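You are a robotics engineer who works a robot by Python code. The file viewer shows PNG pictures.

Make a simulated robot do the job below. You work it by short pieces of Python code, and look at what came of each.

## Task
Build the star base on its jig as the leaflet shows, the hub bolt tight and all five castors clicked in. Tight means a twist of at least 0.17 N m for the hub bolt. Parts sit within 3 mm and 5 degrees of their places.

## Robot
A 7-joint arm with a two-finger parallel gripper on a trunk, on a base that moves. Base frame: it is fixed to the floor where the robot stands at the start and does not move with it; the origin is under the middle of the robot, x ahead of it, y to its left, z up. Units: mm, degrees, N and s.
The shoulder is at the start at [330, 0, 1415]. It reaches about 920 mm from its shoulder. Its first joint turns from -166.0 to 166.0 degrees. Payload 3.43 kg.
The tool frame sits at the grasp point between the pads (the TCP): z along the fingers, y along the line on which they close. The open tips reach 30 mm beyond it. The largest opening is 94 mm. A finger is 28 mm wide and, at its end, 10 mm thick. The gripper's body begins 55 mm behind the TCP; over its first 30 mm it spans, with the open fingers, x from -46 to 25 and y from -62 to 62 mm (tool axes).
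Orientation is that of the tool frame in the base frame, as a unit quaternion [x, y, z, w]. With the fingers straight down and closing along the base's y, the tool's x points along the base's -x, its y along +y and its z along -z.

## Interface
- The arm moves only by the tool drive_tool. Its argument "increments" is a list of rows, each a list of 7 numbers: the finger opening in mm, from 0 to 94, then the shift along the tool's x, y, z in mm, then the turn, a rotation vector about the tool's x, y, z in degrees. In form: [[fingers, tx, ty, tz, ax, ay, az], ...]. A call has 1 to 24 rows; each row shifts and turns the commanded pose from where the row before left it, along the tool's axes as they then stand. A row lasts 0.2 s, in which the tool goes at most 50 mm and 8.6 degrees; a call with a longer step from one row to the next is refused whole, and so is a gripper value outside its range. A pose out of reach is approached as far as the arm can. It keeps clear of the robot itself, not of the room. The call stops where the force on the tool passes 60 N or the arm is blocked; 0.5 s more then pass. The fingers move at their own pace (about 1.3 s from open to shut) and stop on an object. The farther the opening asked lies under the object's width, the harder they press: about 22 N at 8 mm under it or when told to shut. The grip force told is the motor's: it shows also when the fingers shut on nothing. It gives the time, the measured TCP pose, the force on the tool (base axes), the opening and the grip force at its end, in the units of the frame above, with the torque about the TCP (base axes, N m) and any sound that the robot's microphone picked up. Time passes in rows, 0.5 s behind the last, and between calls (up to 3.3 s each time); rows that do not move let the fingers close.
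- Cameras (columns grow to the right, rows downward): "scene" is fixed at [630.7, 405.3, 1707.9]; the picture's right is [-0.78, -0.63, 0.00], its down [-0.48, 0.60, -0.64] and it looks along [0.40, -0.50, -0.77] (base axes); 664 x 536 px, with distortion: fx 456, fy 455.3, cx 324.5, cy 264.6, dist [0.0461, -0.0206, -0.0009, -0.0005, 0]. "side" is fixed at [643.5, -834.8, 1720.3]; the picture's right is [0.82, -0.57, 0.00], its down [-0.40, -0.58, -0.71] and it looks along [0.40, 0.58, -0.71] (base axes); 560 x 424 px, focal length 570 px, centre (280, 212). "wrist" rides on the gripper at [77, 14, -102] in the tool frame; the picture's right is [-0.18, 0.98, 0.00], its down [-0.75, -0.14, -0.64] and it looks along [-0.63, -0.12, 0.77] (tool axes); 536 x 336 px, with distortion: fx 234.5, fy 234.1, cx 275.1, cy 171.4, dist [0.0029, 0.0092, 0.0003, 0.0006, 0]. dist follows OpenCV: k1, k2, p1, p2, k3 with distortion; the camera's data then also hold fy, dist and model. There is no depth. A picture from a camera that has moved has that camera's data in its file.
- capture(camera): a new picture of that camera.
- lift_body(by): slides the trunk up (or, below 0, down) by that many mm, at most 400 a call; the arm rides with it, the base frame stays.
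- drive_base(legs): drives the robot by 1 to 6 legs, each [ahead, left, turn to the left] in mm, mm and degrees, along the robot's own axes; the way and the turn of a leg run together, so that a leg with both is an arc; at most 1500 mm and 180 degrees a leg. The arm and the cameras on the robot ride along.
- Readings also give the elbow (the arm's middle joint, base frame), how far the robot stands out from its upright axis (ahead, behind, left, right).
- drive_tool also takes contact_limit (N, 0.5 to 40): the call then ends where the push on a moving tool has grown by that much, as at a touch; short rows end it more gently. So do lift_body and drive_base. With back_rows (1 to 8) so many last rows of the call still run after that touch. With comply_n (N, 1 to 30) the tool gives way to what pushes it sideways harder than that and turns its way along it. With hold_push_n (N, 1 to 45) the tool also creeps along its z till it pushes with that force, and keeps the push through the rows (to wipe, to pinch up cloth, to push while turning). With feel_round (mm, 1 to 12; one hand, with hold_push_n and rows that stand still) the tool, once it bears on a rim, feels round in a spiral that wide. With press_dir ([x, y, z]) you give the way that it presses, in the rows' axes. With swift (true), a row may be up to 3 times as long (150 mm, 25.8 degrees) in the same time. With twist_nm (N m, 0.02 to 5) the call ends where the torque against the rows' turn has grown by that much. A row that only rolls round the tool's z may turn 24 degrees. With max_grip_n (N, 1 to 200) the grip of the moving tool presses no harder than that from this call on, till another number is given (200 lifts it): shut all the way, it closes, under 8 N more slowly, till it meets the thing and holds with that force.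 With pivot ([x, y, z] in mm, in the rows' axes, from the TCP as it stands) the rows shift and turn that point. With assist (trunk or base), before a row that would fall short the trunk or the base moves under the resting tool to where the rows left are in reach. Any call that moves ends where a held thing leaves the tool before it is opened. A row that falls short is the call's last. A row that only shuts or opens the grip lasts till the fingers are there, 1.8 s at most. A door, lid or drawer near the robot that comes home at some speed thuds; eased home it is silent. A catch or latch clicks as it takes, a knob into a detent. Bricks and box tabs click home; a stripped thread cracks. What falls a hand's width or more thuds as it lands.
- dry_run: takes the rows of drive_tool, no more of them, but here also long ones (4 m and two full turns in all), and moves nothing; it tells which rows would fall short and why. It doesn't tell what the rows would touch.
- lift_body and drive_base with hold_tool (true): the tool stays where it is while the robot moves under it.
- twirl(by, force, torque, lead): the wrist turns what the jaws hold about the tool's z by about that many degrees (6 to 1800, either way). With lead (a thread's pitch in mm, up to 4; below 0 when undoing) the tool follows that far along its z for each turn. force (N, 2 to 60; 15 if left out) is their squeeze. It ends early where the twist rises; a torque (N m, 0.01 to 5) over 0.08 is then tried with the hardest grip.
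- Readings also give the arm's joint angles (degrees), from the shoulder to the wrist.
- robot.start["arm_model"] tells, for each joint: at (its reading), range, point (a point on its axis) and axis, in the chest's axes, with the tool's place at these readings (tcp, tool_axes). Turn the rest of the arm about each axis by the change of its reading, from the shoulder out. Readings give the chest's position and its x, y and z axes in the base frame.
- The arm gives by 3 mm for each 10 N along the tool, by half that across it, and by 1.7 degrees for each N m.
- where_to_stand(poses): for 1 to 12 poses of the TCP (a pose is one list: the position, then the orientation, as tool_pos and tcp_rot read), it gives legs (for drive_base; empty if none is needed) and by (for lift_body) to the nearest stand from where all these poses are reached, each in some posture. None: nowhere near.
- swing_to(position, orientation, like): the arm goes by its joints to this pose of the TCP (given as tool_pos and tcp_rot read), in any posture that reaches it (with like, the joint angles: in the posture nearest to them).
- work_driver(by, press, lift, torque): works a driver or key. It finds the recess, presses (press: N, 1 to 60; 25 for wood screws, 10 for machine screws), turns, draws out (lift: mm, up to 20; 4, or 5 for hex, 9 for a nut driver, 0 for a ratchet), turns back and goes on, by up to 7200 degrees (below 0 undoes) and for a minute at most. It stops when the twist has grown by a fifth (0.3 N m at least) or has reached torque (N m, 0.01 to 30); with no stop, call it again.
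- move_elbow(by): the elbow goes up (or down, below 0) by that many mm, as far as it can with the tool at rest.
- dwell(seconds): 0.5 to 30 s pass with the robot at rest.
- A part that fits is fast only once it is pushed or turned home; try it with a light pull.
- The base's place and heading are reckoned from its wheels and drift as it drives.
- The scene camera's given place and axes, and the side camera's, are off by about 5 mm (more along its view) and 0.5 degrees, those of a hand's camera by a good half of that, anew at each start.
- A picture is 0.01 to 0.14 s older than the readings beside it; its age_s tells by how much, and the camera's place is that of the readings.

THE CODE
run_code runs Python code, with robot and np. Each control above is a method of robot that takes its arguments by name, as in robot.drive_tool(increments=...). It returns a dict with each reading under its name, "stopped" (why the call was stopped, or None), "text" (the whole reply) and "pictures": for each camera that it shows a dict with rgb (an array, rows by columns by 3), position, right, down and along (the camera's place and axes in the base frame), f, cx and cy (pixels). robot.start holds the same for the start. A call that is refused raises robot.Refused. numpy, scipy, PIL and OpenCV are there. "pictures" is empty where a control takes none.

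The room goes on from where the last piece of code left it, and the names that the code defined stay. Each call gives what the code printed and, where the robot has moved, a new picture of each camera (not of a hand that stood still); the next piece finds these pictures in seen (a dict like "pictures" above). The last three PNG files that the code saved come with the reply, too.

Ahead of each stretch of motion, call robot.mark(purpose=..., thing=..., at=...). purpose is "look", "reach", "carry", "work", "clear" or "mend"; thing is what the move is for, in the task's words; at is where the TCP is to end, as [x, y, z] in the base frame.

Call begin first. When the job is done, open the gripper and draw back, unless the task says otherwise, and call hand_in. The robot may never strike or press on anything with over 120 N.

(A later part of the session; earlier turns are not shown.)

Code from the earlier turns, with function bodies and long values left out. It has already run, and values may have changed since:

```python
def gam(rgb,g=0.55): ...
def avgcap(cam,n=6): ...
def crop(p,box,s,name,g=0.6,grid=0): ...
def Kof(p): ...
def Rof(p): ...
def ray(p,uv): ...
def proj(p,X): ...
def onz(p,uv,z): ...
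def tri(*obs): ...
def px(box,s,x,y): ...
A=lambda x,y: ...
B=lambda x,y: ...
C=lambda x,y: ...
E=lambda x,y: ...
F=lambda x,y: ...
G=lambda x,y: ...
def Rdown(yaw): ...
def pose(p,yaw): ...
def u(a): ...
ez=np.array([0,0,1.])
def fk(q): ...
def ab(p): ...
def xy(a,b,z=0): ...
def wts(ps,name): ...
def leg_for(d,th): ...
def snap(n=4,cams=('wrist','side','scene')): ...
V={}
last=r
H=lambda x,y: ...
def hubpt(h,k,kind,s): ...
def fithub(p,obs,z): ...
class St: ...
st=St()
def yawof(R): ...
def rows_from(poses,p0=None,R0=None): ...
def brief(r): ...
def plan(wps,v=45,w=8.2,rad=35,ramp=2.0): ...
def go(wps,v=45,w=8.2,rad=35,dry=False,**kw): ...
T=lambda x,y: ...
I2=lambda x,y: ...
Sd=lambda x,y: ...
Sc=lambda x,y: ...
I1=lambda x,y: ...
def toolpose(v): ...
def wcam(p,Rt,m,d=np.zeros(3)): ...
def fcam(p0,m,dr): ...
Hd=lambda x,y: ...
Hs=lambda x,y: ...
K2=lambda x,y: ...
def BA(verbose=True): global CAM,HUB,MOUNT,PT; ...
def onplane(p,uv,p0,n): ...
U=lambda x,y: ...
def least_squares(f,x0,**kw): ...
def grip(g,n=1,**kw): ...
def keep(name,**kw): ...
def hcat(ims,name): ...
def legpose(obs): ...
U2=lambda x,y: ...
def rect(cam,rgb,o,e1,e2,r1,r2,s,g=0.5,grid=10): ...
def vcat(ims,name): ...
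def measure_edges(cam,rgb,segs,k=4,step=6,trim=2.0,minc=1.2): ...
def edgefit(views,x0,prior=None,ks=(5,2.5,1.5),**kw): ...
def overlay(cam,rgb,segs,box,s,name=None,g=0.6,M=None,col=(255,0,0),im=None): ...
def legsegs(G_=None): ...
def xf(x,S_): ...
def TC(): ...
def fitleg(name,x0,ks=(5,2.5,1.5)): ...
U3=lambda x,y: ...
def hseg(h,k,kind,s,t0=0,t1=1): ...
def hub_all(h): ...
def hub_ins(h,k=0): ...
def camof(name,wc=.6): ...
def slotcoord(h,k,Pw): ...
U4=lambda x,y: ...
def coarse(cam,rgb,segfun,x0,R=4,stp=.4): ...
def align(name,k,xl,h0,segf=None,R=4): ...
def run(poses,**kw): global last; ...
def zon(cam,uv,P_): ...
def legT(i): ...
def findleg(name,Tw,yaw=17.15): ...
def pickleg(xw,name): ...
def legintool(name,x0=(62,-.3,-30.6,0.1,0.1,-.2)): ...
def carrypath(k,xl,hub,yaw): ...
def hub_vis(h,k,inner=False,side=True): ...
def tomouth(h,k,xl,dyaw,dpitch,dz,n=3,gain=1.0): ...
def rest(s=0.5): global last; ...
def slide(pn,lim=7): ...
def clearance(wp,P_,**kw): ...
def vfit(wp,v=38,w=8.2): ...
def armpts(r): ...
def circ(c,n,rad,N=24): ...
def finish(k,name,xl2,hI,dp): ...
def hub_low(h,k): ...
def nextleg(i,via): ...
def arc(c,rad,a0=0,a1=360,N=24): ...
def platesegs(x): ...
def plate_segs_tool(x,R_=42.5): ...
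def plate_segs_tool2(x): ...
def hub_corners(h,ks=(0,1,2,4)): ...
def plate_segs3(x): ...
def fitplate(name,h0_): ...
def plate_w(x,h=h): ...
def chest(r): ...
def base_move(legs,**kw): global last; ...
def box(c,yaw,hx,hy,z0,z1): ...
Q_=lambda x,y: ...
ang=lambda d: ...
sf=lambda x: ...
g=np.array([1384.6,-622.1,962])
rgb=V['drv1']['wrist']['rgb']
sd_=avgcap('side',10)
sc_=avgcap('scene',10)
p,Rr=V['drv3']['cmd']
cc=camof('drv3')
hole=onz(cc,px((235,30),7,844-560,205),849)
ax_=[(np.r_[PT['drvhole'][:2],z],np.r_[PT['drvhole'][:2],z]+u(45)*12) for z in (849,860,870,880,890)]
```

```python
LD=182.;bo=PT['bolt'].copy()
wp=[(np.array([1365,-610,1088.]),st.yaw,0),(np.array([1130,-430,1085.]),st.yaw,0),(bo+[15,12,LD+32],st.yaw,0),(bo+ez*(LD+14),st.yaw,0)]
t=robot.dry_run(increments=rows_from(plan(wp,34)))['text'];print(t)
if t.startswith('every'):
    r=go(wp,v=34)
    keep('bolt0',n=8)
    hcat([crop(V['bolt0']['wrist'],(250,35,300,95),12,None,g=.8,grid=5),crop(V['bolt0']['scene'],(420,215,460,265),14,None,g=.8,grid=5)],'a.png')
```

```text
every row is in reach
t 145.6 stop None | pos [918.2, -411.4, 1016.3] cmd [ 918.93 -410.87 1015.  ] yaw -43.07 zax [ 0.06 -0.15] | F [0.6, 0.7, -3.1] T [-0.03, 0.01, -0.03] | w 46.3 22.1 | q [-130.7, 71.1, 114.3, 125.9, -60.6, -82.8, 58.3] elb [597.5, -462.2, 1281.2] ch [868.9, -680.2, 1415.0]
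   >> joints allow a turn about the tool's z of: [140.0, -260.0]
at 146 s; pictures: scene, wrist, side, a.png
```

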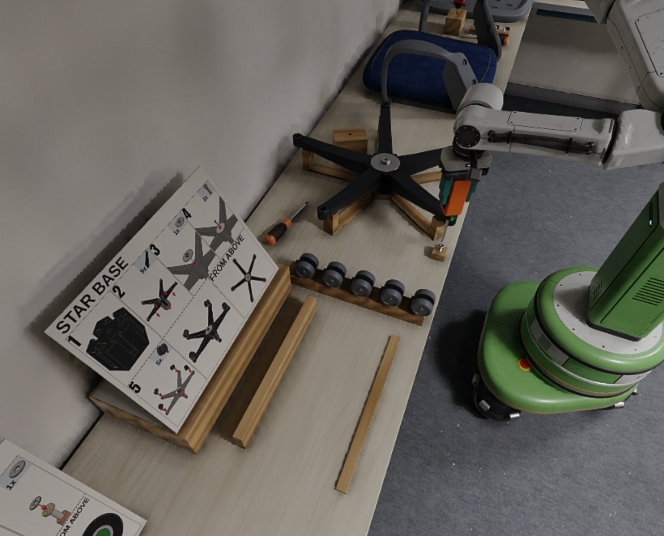

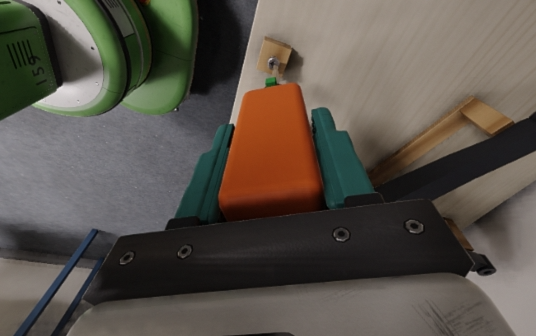

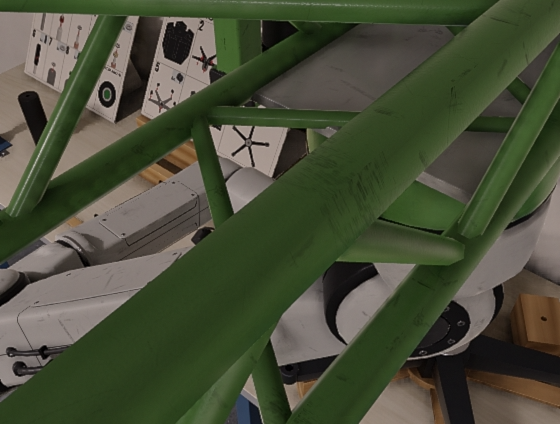

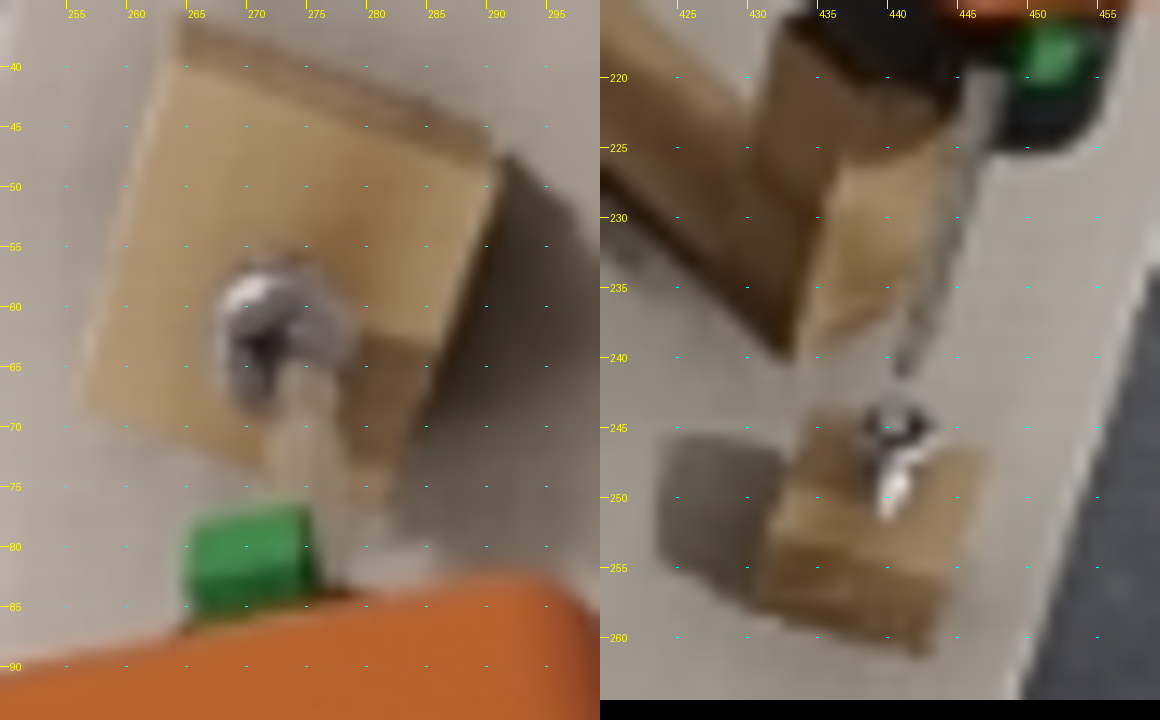

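```python
def tip_w(name):
    cc=camof(name);o,v=ray(cc,(274.7,64.7));o0,v0=ray(TC(),(274.7,64.7));return o+v*(LD-o0[2])/v0[2]
cc=camof('bolt0');tp_=tip_w('bolt0');hd=onz(cc,(273.1,63.0),817);print('tip',tp_,'head',hd,hd-tp_)
Z=lambda x,y:px((250,35),12,x,y)
for z in (798,801): print([onz(cc,Z(*q),z) for q in [(168,52),(503,175),(80,405),(392,520)]],np.mean([onz(cc,Z(*q),z) for q in [(168,52),(503,175),(80,405),(392,520)]],0))
print('scene tip',zon(CAM['scene'],(441.0,241.7),bo),bo, 'tool tip',onplane(TC(),(274.7,64.7),ez*LD,ez))
```

```text
tip [ 918.55 -410.79  833.66] head [ 918.62 -414.09  817.  ] [  0.07  -3.3  -16.66]
[array([ 896.4 , -403.09,  798.  ]), array([ 930.35, -392.08,  798.  ]), array([ 907.68, -436.33,  798.  ]), array([ 942.08, -426.2 ,  798.  ])] [ 919.13 -414.42  798.  ]
[array([ 896.17, -402.56,  801.  ]), array([ 929.8 , -391.66,  801.  ]), array([ 907.34, -435.49,  801.  ]), array([ 941.42, -425.46,  801.  ])] [ 918.68 -413.79  801.  ]
scene tip [ 920.42 -410.34  833.38] [ 918.93 -410.87  819.  ] tool tip [  0.29  -0.02 182.  ]
at 146 s; pictures: none, as the robot has not moved
```

```python
r=go([(st.p+[0,-2.8,-9],st.yaw,0)],v=6)
keep('bolt1',n=8)
hcat([crop(V['bolt1']['wrist'],(250,35,300,95),12,None,g=.8,grid=5),crop(V['bolt1']['scene'],(420,215,460,265),14,None,g=.8,grid=5)],'a.png')
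```

```text
t 146.7 stop None | pos [919.9, -412.8, 1006.8] cmd [ 918.93 -413.67 1006.  ] yaw -43.07 zax [ 0.06 -0.15] | F [0.2, -0.7, -3.8] T [-0.01, -0.02, 0.01] | w 46.3 22.2 | q [-130.7, 70.3, 115.5, 125.3, -59.3, -82.1, 58.2] elb [600.6, -467.6, 1278.1] ch [868.9, -680.2, 1415.0]
   >> joints allow a turn about the tool's z of: [140.0, -260.0]
at 147 s; pictures: scene, wrist, side, a.png
```

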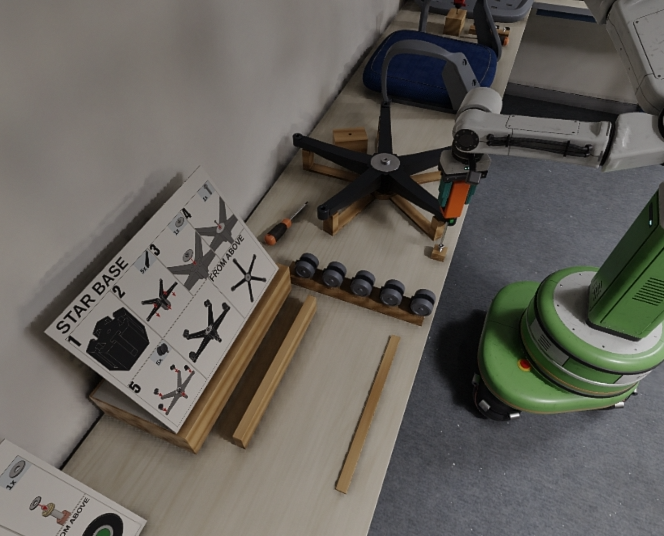

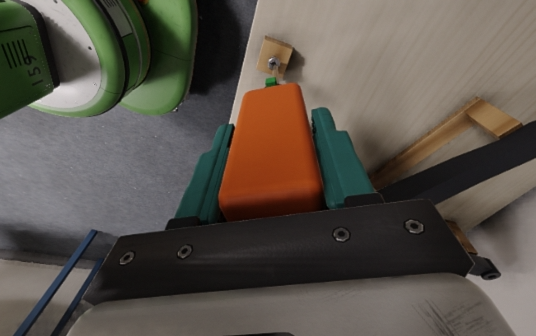

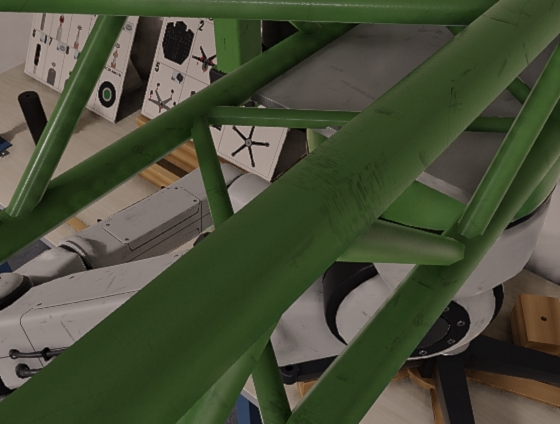

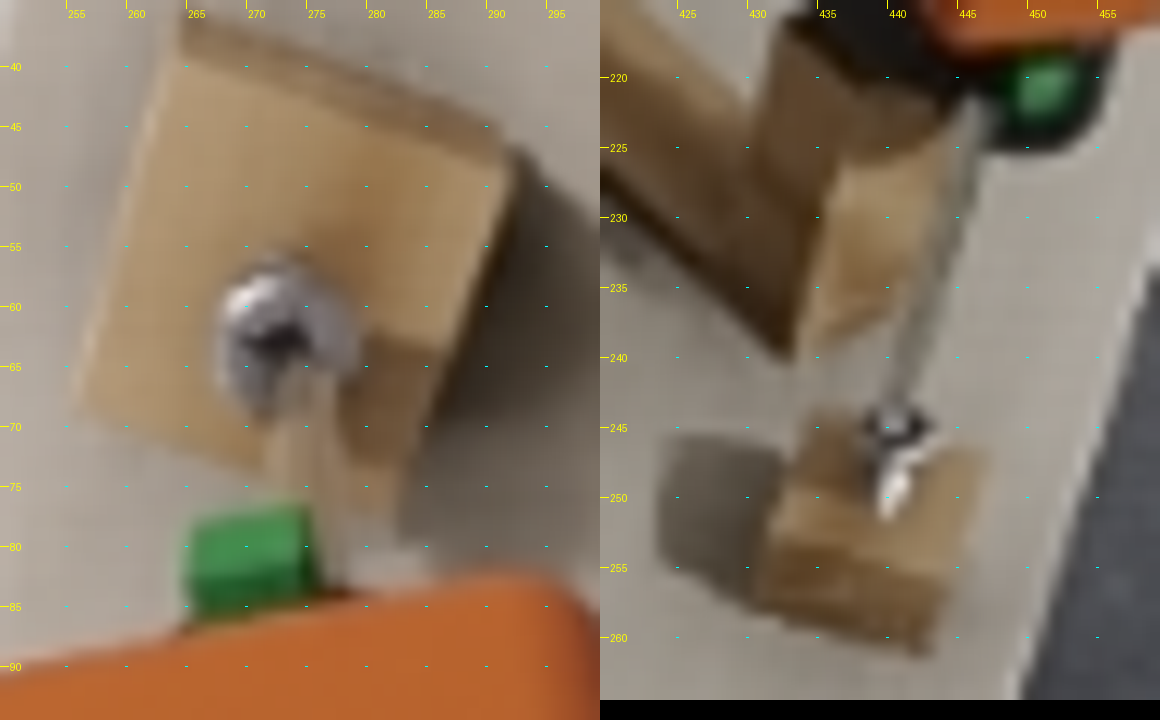

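```python
robot.mark(purpose='work',thing='hub bolt',at=(st.p+ez*10).tolist())
r=run([(st.p+st.R.apply([0,-1.2,1.0]),st.R,0)])
keep('bolt2',n=6,cams=('wrist',))
r=robot.work_driver(by=360,press=6,lift=20);last=r;print(r['text'])
keep('bolt3',n=8)
hcat([crop(V['bolt2']['wrist'],(255,35,295,95),10,None,g=.8,grid=5),crop(V['bolt3']['wrist'],(255,35,295,95),10,None,g=.8,grid=5),crop(V['bolt3']['scene'],(425,215,460,265),12,None,g=.8,grid=5)],'a.png')
```

```text
t 147.4 stop None | pos [919.0, -414.3, 1004.9] cmd [ 918.12 -414.55 1005.  ] yaw -43.07 zax [ 0.06 -0.15] | F [0.3, -0.5, -3.5] T [0.0, -0.01, -0.01] | w 46.3 21.9 | q [-130.9, 70.4, 115.7, 125.5, -59.1, -82.0, 58.1] elb [599.7, -466.0, 1273.4] ch [868.9, -680.2, 1415.0]
   >> joints allow a turn about the tool's z of: [140.0, -260.0]
t: 229.1
tool_pos: [916.8, -416.0, 1000.5]
tcp_rot: [0.367, 0.93, -0.001, 0.001]
ft_force: [-0.2, 0.2, -3.5]
wrist_torque: [0.04, -0.01, 0.02]
gripper_width: 46.3
grasp_force: 21.4
joint angles: [-130.2, 71.5, 117.3, 125.3, -59.0, -80.1, 57.1]
elbow: [598.9, -460.3, 1279.1]
trunk travel left (down, up): [-610.0, 0.0]
robot x, y, heading: [549.2, -774.5, 16.6]
stands out: [546.0, 450.0, 380.0, 336.0]
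chest position: [868.9, -680.2, 1415.0]
chest axes: [[0.9596, 0.2815, -0.0001], [-0.2815, 0.9596, -0.0001], [0.0001, 0.0002, 1.0]]
turned: 0.0
stopped: the bit has found no recess
at 229 s; pictures: scene, wrist, side, a.png
```

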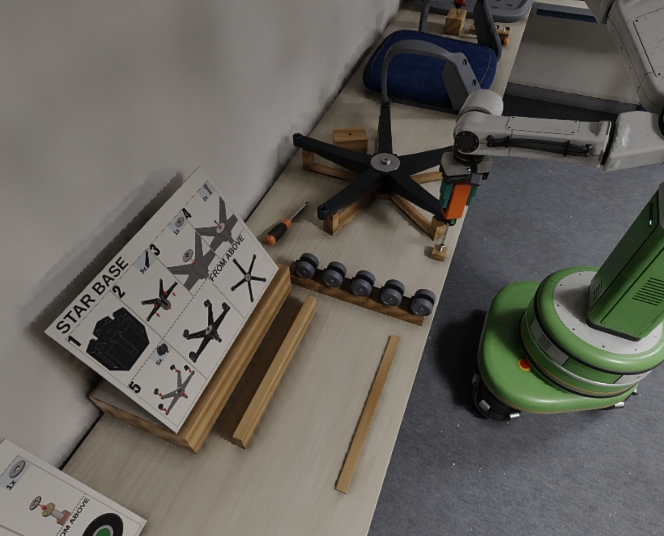

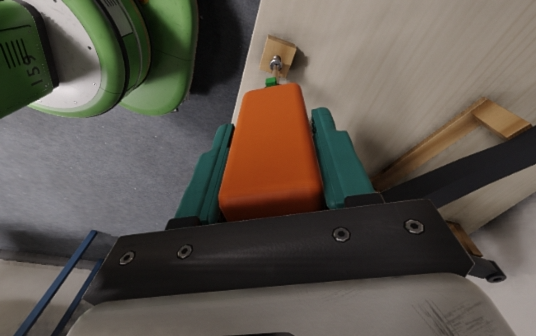

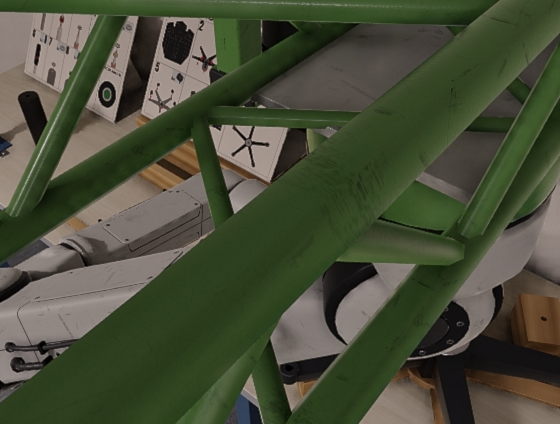

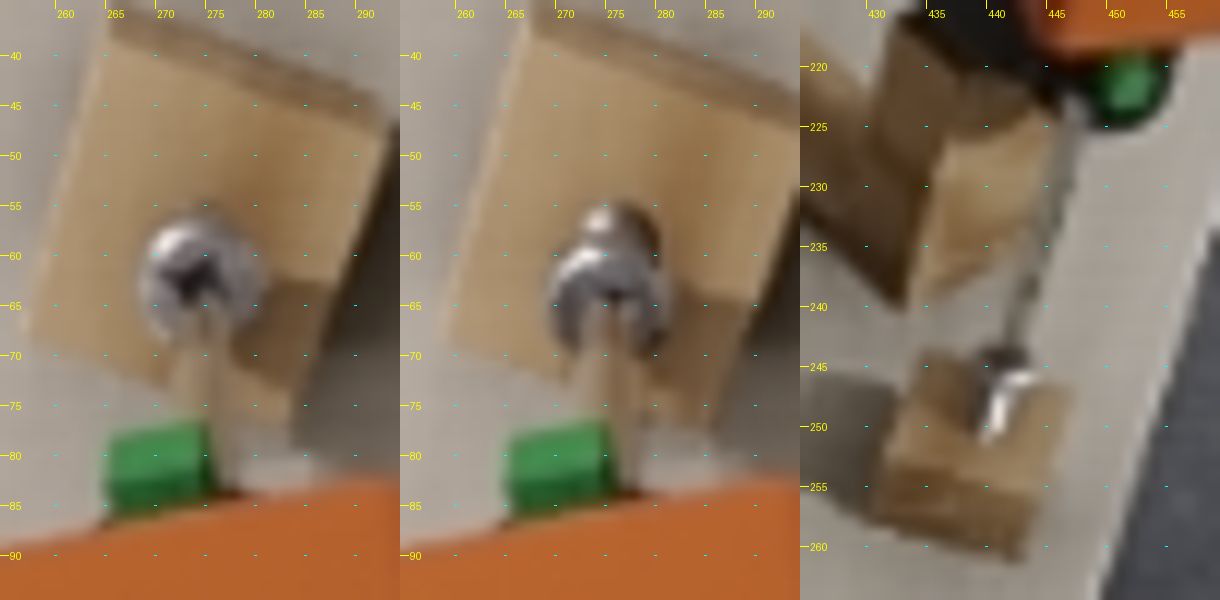

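```python
st.p=np.array(last['tool_pos'])-[.5,.3,0]
robot.mark(purpose='carry',thing='hub bolt',at=[1200.,-550.,1100.])
r=go([(st.p+[1.2,1.2,10],st.yaw,0)],v=3)
keep('bolt4',n=8)
hcat([crop(V['bolt4']['wrist'],(255,35,295,95),10,None,g=.8,grid=5),crop(V['bolt4']['scene'],(425,215,460,265),12,None,g=.8,grid=5)],'a.png')
```

```text
t 230.5 stop None | pos [918.3, -413.6, 1009.2] cmd [ 917.5 -415.1 1010.5] yaw -43.07 zax [ 0.06 -0.15] | F [0.8, 0.5, -2.6] T [0.02, -0.01, -0.01] | w 46.3 22.2 | q [-129.8, 72.2, 116.0, 125.8, -60.3, -80.8, 56.8] elb [597.7, -460.9, 1284.0] ch [868.9, -680.2, 1415.0]
   >> joints allow a turn about the tool's z of: [140.0, -260.0]
at 231 s; pictures: scene, wrist, side, a.png
```

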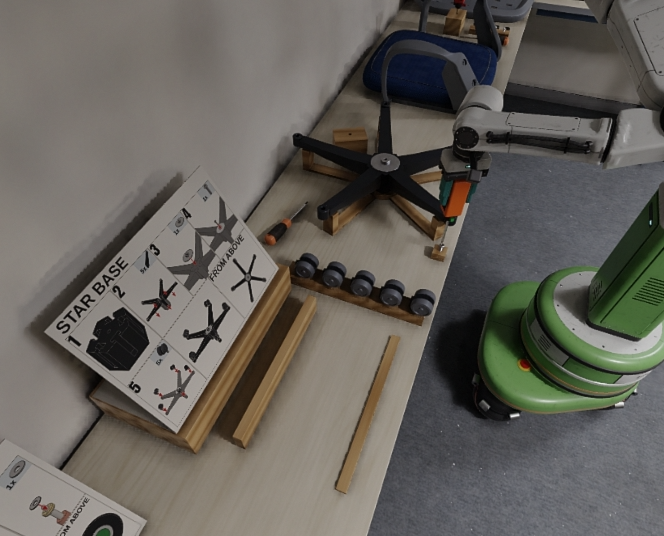

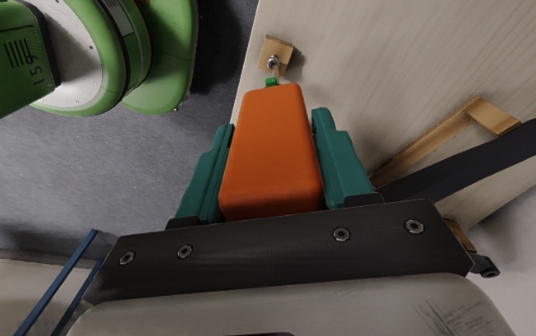

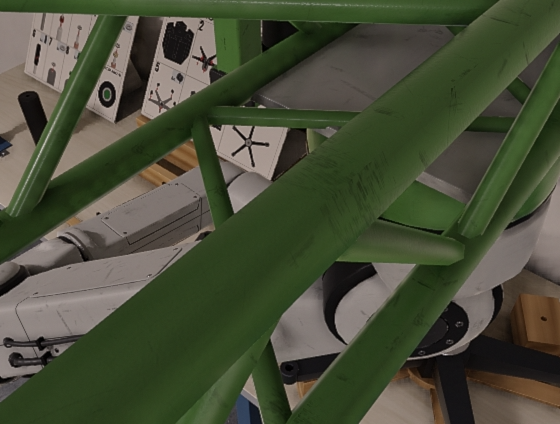

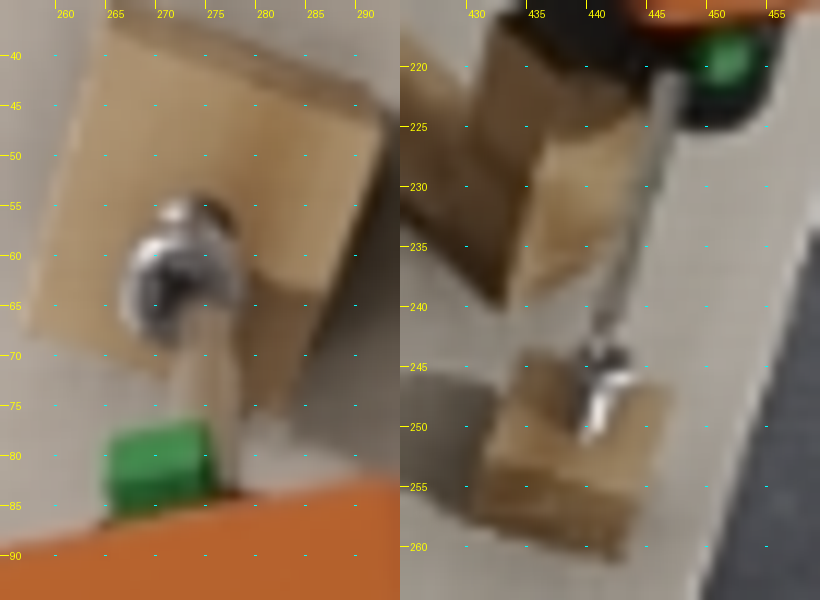

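```python
hd=onplane(TC(),(272.4,63.3),ez*191,ez);hl=onplane(TC(),(274.05,57.8),ez*209.5,ez);print(hd,hl)
robot.mark(purpose='mend',thing='hub bolt',at=(st.p-ez*12).tolist())
ph=st.p+st.R.apply([hd[0],hd[1],0])*.85;pu=st.p+st.R.apply([hl[0],hl[1],0])
r=run([(ph-ez*z,st.R,0) for z in (3,6,8,9.5,11,12,13,14,15,16,17)],contact_limit=3)
keep('bolt5',n=8)
hcat([crop(V['bolt5']['wrist'],(255,35,295,95),10,None,g=.8,grid=5),crop(V['bolt5']['scene'],(425,215,460,265),12,None,g=.8,grid=5)],'a.png')
```

```text
[ -0.14  -2.82 191.  ] [  0.78  -0.69 209.5 ]
t 232.8 stop stopped in row 9: the force on the tool changed by as much as was asked; the commanded pose now lies on the row's line, as far along as the tool got | pos [917.1, -416.9, 997.7] cmd [ 915.96 -416.93  997.7 ] yaw -43.07 zax [ 0.28 -0.23] | F [1.2, -0.2, -1.9] T [0.0, -0.05, 0.01] | w 46.3 21.9 | q [-130.2, 71.4, 117.8, 125.1, -58.7, -79.6, 57.1] elb [598.4, -463.5, 1280.1] ch [868.9, -680.2, 1415.0]
   >> joints allow a turn about the tool's z of: [140.0, -260.0]
   >> stopped in row 9: the force on the tool changed by as much as was asked; the commanded pose now lies on the row's line, as far along as the tool got
at 233 s; pictures: scene, wrist, side, a.png
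```

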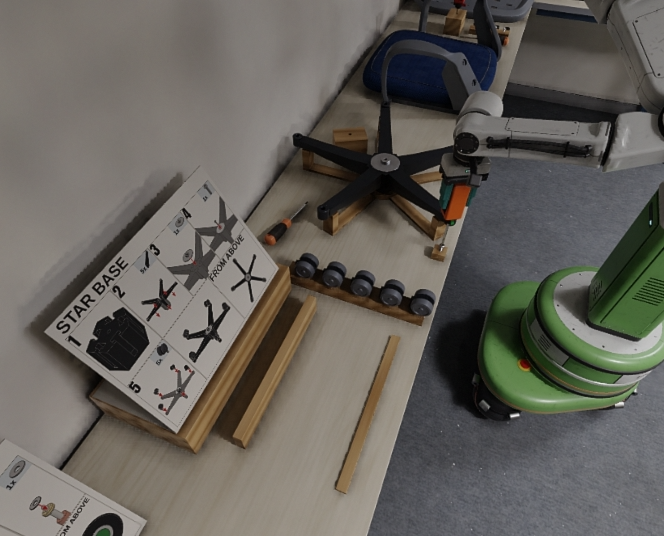

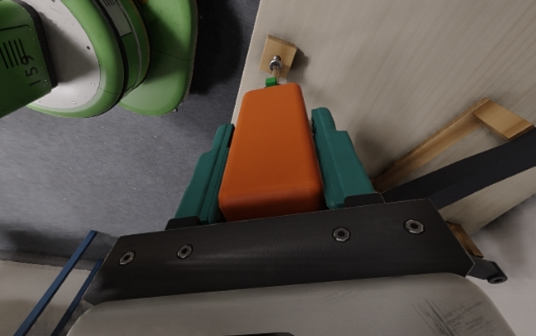

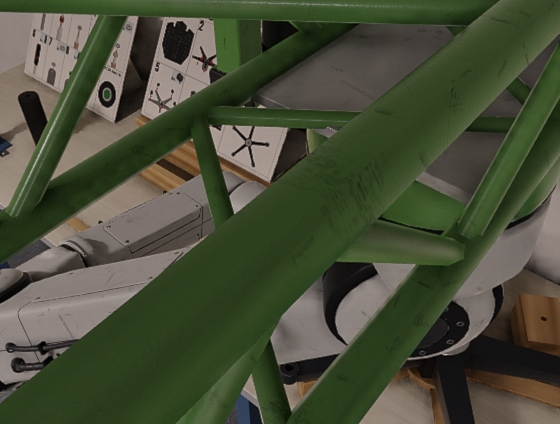

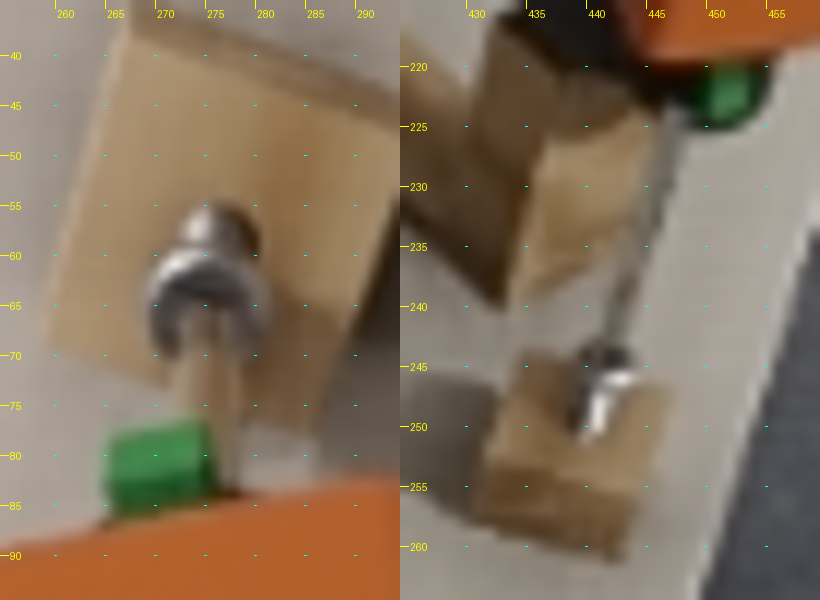

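```python
hl=onplane(TC(),(276.6,58.6),ez*198,ez);print(hl)
p0=st.p.copy();pu=st.p+st.R.apply([hl[0]-.3,hl[1],0])*.85
r=run([(p0+(pu-p0)*t,st.R,0) for t in (.33,.66,1,1,1)],hold_push_n=5)
keep('bolt6',n=8)
hcat([crop(V['bolt6']['wrist'],(255,35,295,95),10,None,g=.8,grid=5),crop(V['bolt6']['scene'],(425,215,460,265),12,None,g=.8,grid=5)],'a.png')
```

```text
[  2.18   2.65 198.  ]
t 234.0 stop None | pos [917.2, -414.6, 997.5] cmd [ 917.2 -414.6  997.5] yaw -43.07 zax [ 0.21 -0.08] | F [-0.06, 0.43, 2.39] T [0.03, -0.03, 0.03] | w 46.3 22.1 | q [-130.0, 71.4, 117.6, 124.7, -58.8, -79.6, 57.2] elb [600.1, -460.4, 1281.5] ch [868.8, -680.3, 1415.0]
   >> joints allow a turn about the tool's z of: [140.0, -260.0]
at 234 s; pictures: scene, wrist, side, a.png
```

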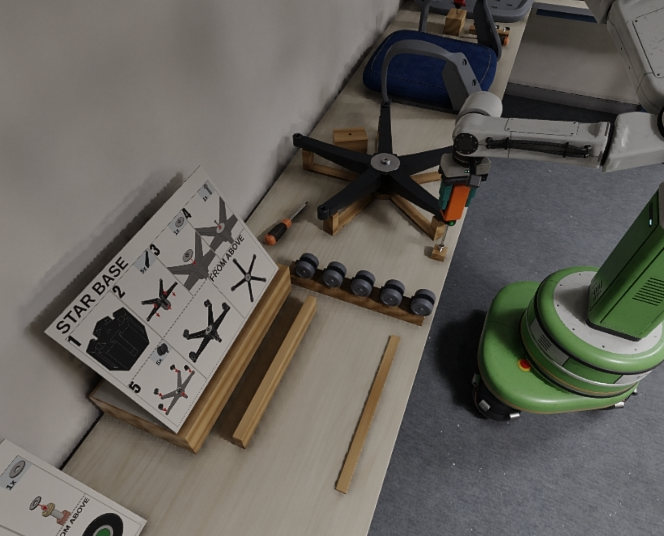

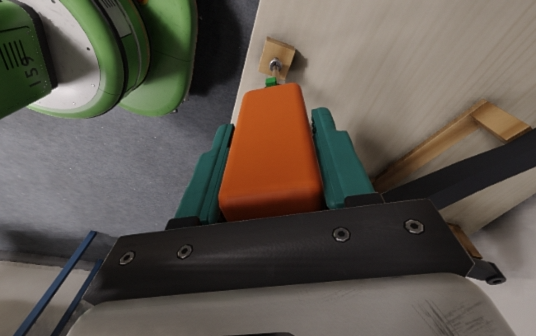

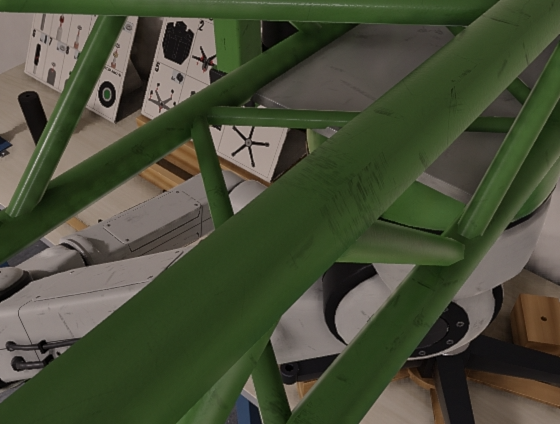

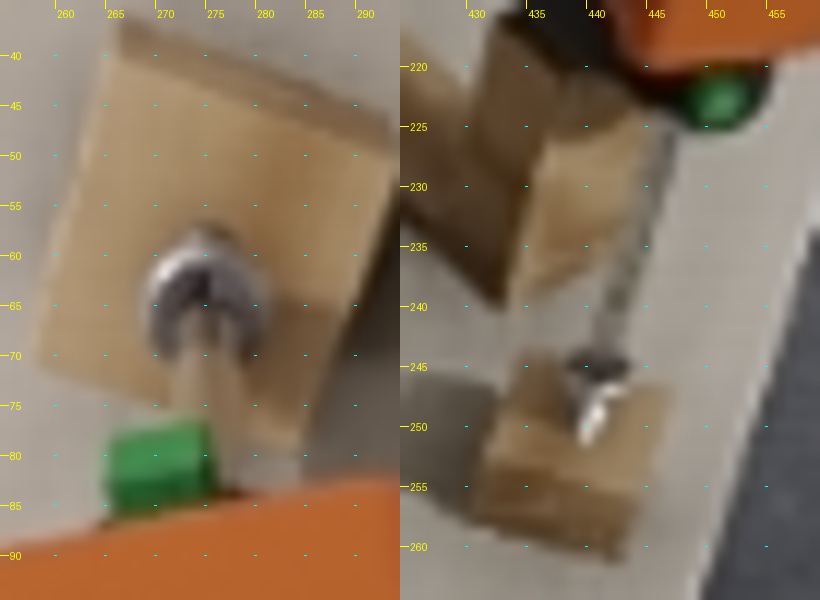

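```python
y0=st.yaw
r=run([(st.p.copy(),Rdown(y0-7.5*i),0) for i in (1,2,3,4,5,6,6)],hold_push_n=5);st.yaw=y0-45
keep('bolt7',n=8)
hcat([crop(V['bolt6']['wrist'],(255,35,295,95),10,None,g=.8,grid=5),crop(V['bolt7']['wrist'],(255,35,295,95),10,None,g=.8,grid=5),crop(V['bolt7']['scene'],(425,215,460,265),12,None,g=.8,grid=5)],'a.png')
```

```text
t 235.7 stop None | pos [918.6, -412.8, 997.3] cmd [ 918.6 -412.8  997.3] yaw -87.89 zax [-0.08 -0.24] | F [-0.8, 0.4, 1.0] T [0.01, -0.01, 0.0] | w 46.3 22.1 | q [-122.7, 80.7, 123.0, 124.1, -62.6, -69.2, 95.1] elb [613.7, -418.0, 1332.7] ch [868.9, -680.2, 1415.0]
   >> joints allow a turn about the tool's z of: [90.0, -310.0]
at 236 s; pictures: scene, wrist, side, a.png
```

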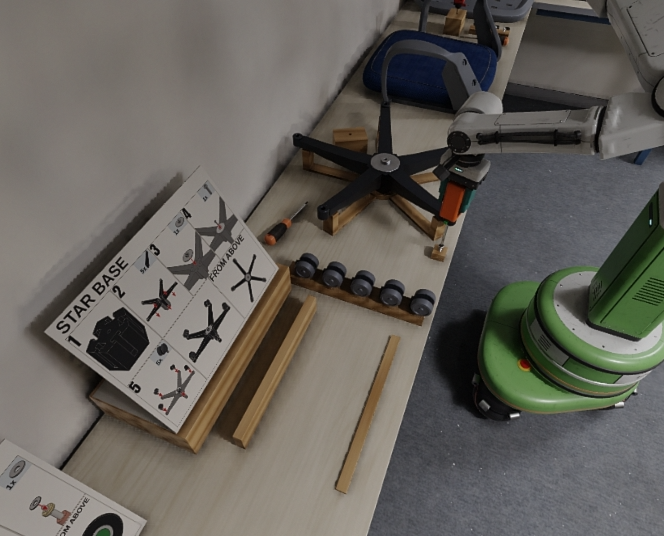

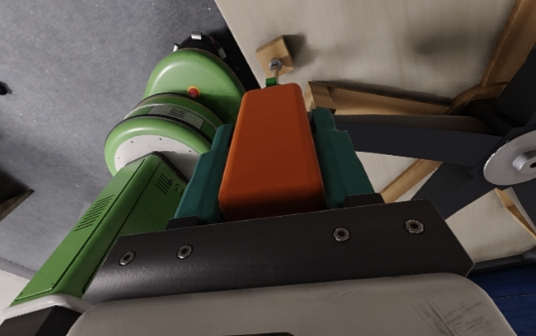

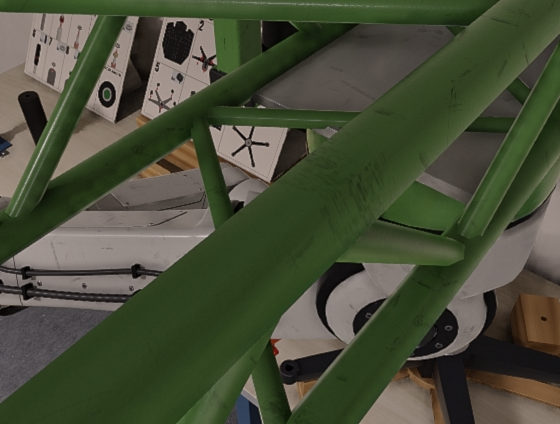

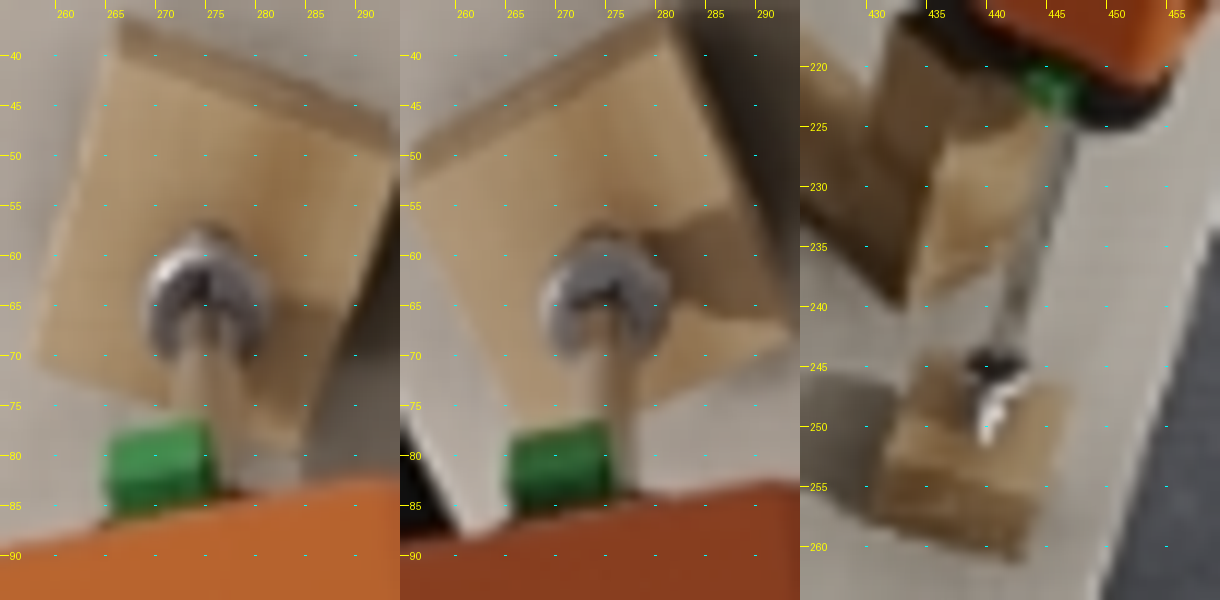

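```python
st.p=np.array([917.9,-413.7,996.0])
r=go([(st.p+ez*9,st.yaw,0)],v=2.5)
keep('bolt8',n=8)
hcat([crop(V['bolt7']['wrist'],(255,35,295,95),10,None,g=.8,grid=5),crop(V['bolt8']['wrist'],(255,35,295,95),10,None,g=.8,grid=5),crop(V['bolt8']['scene'],(425,215,460,265),12,None,g=.8,grid=5)],'a.png')
```

```text
t 237.1 stop None | pos [919.3, -414.9, 1004.9] cmd [ 917.9 -413.7 1005. ] yaw -87.81 zax [ 0.01 -0.32] | F [0.0, 0.5, -3.4] T [-0.01, 0.03, 0.0] | w 46.3 21.7 | q [-122.7, 81.4, 122.4, 125.0, -63.2, -69.6, 94.7] elb [614.7, -418.0, 1341.0] ch [868.9, -680.2, 1415.0]
   >> joints allow a turn about the tool's z of: [90.0, -310.0]
at 237 s; pictures: scene, wrist, side, a.png
```

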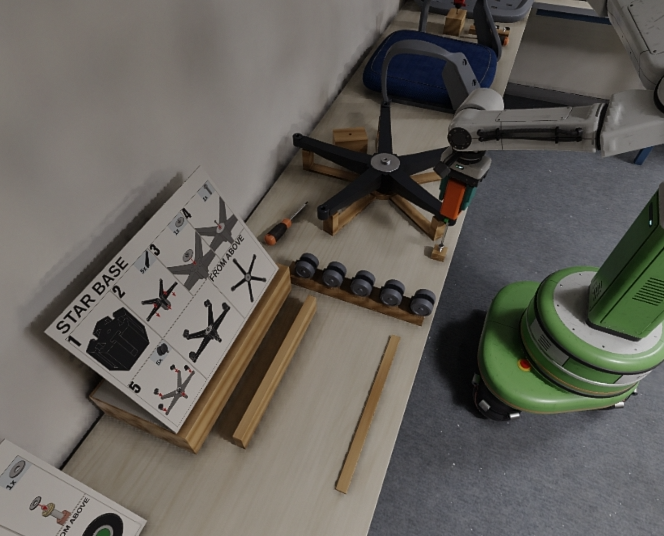

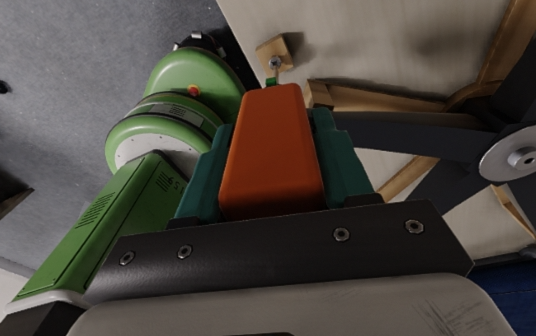

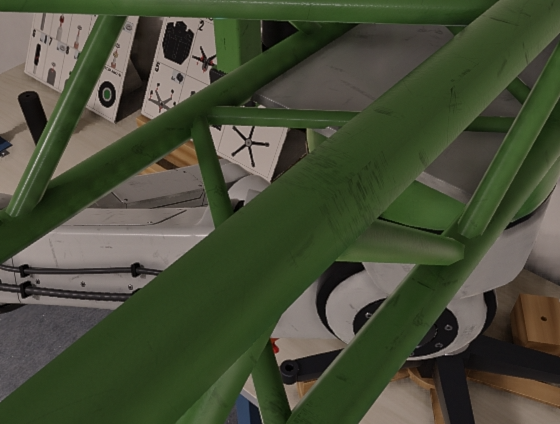

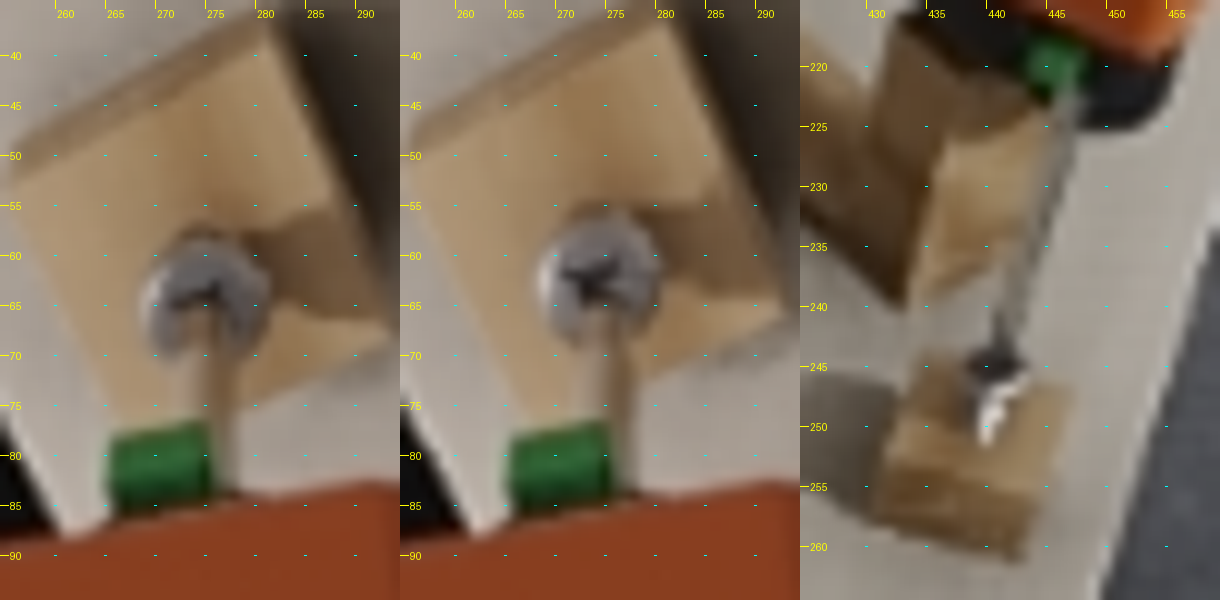

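```python
r=run([(st.p+st.R.apply([.3,-.3,z]),st.R,0) for z in (3,5.5,7,8)],contact_limit=3)
r=run([(st.p.copy(),st.R,0)]*6,hold_push_n=12)
keep('bolt9',n=8)
hcat([crop(V['bolt7']['wrist'],(255,35,295,95),10,None,g=.8,grid=5),crop(V['bolt9']['wrist'],(255,35,295,95),10,None,g=.8,grid=5),crop(V['bolt9']['scene'],(425,215,460,265),12,None,g=.8,grid=5)],'a.png')
```

```text
t 238.7 stop stopped in row 4: the force on the tool changed by as much as was asked; the commanded pose now lies on the row's line, as far along as the tool got | pos [917.8, -412.5, 997.8] cmd [ 917.59 -413.41  997.8 ] yaw -87.81 zax [ 0.01 -0.32] | F [-0.6, 0.9, -2.2] T [0.0, -0.01, -0.01] | w 46.3 22.2 | q [-122.7, 80.8, 123.1, 124.1, -62.6, -69.1, 95.0] elb [614.2, -418.1, 1334.2] ch [868.9, -680.2, 1415.0]
   >> joints allow a turn about the tool's z of: [90.0, -310.0]
   >> stopped in row 4: the force on the tool changed by as much as was asked; the commanded pose now lies on the row's line, as far along as the tool got
t 240.0 stop None | pos [917.8, -412.7, 997.7] cmd [ 917.8 -412.7  997.7] yaw -87.89 zax [ 0.09 -0.24] | F [0.01, -0.29, 7.44] T [-0.04, -0.05, 0.1] | w 46.3 22.2 | q [-122.7, 80.8, 123.1, 124.1, -62.6, -69.0, 94.9] elb [614.2, -418.1, 1334.2] ch [868.7, -680.4, 1415.1]
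   >> joints allow a turn about the tool's z of: [90.0, -310.0]
at 241 s; pictures: scene, wrist, side, a.png
```

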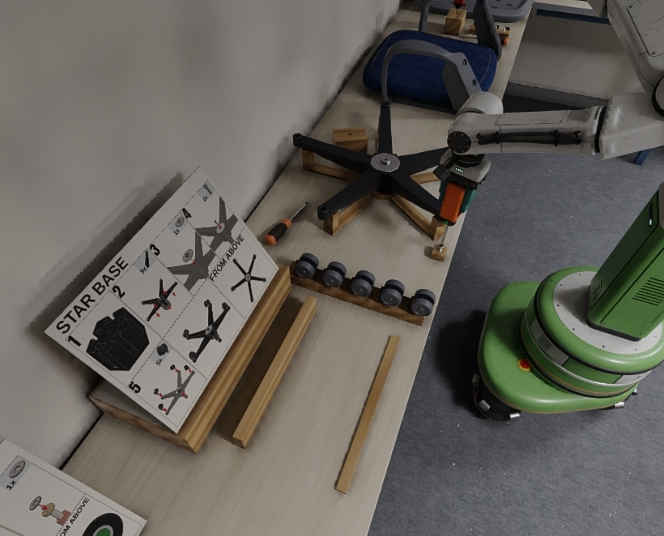

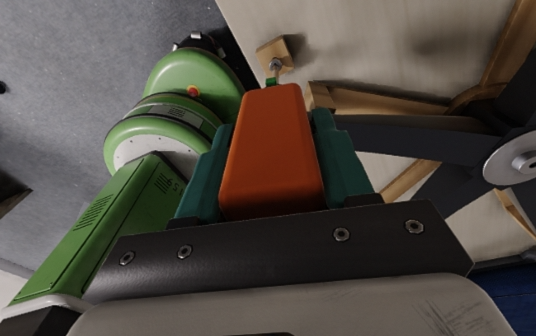

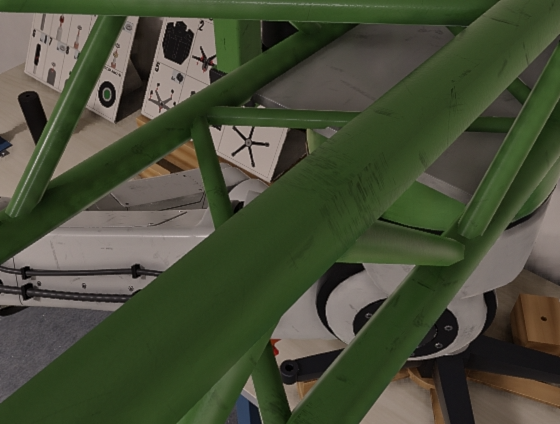

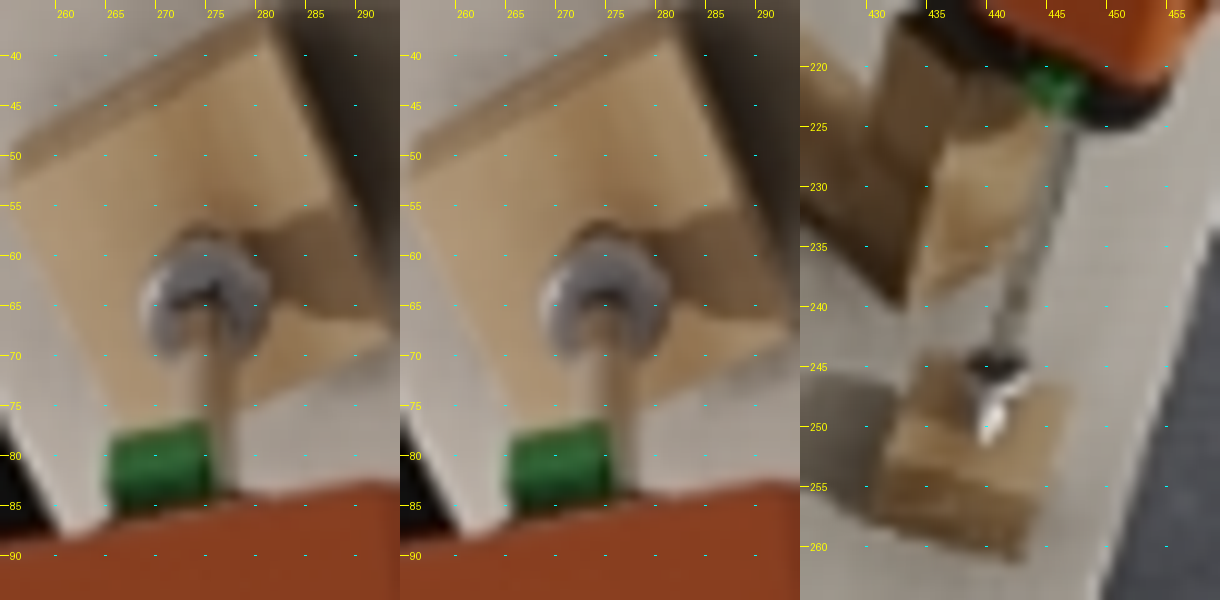

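```python
st.p=np.array([917.6,-413.4,995.0])
r=go([(st.p+ez*10,st.yaw,0)],v=2.5)
keep('bolt10',n=8)
hcat([crop(V['bolt8']['wrist'],(255,35,295,95),10,None,g=.8,grid=5),crop(V['bolt10']['wrist'],(255,35,295,95),10,None,g=.8,grid=5),crop(V['bolt10']['scene'],(425,215,460,265),12,None,g=.8,grid=5)],'a.png')
```

```text
t 245.7 stop None | pos [918.0, -414.1, 1004.0] cmd [ 917.6 -413.4 1005. ] yaw -87.89 zax [ 0.09 -0.24] | F [-1.0, -0.2, -2.7] T [0.01, -0.01, -0.04] | w 46.3 21.7 | q [-122.7, 81.5, 122.5, 124.9, -63.3, -69.4, 94.7] elb [613.8, -417.6, 1343.2] ch [868.9, -680.2, 1415.0]
   >> joints allow a turn about the tool's z of: [90.0, -310.0]
at 246 s; pictures: scene, wrist, side, a.png
```

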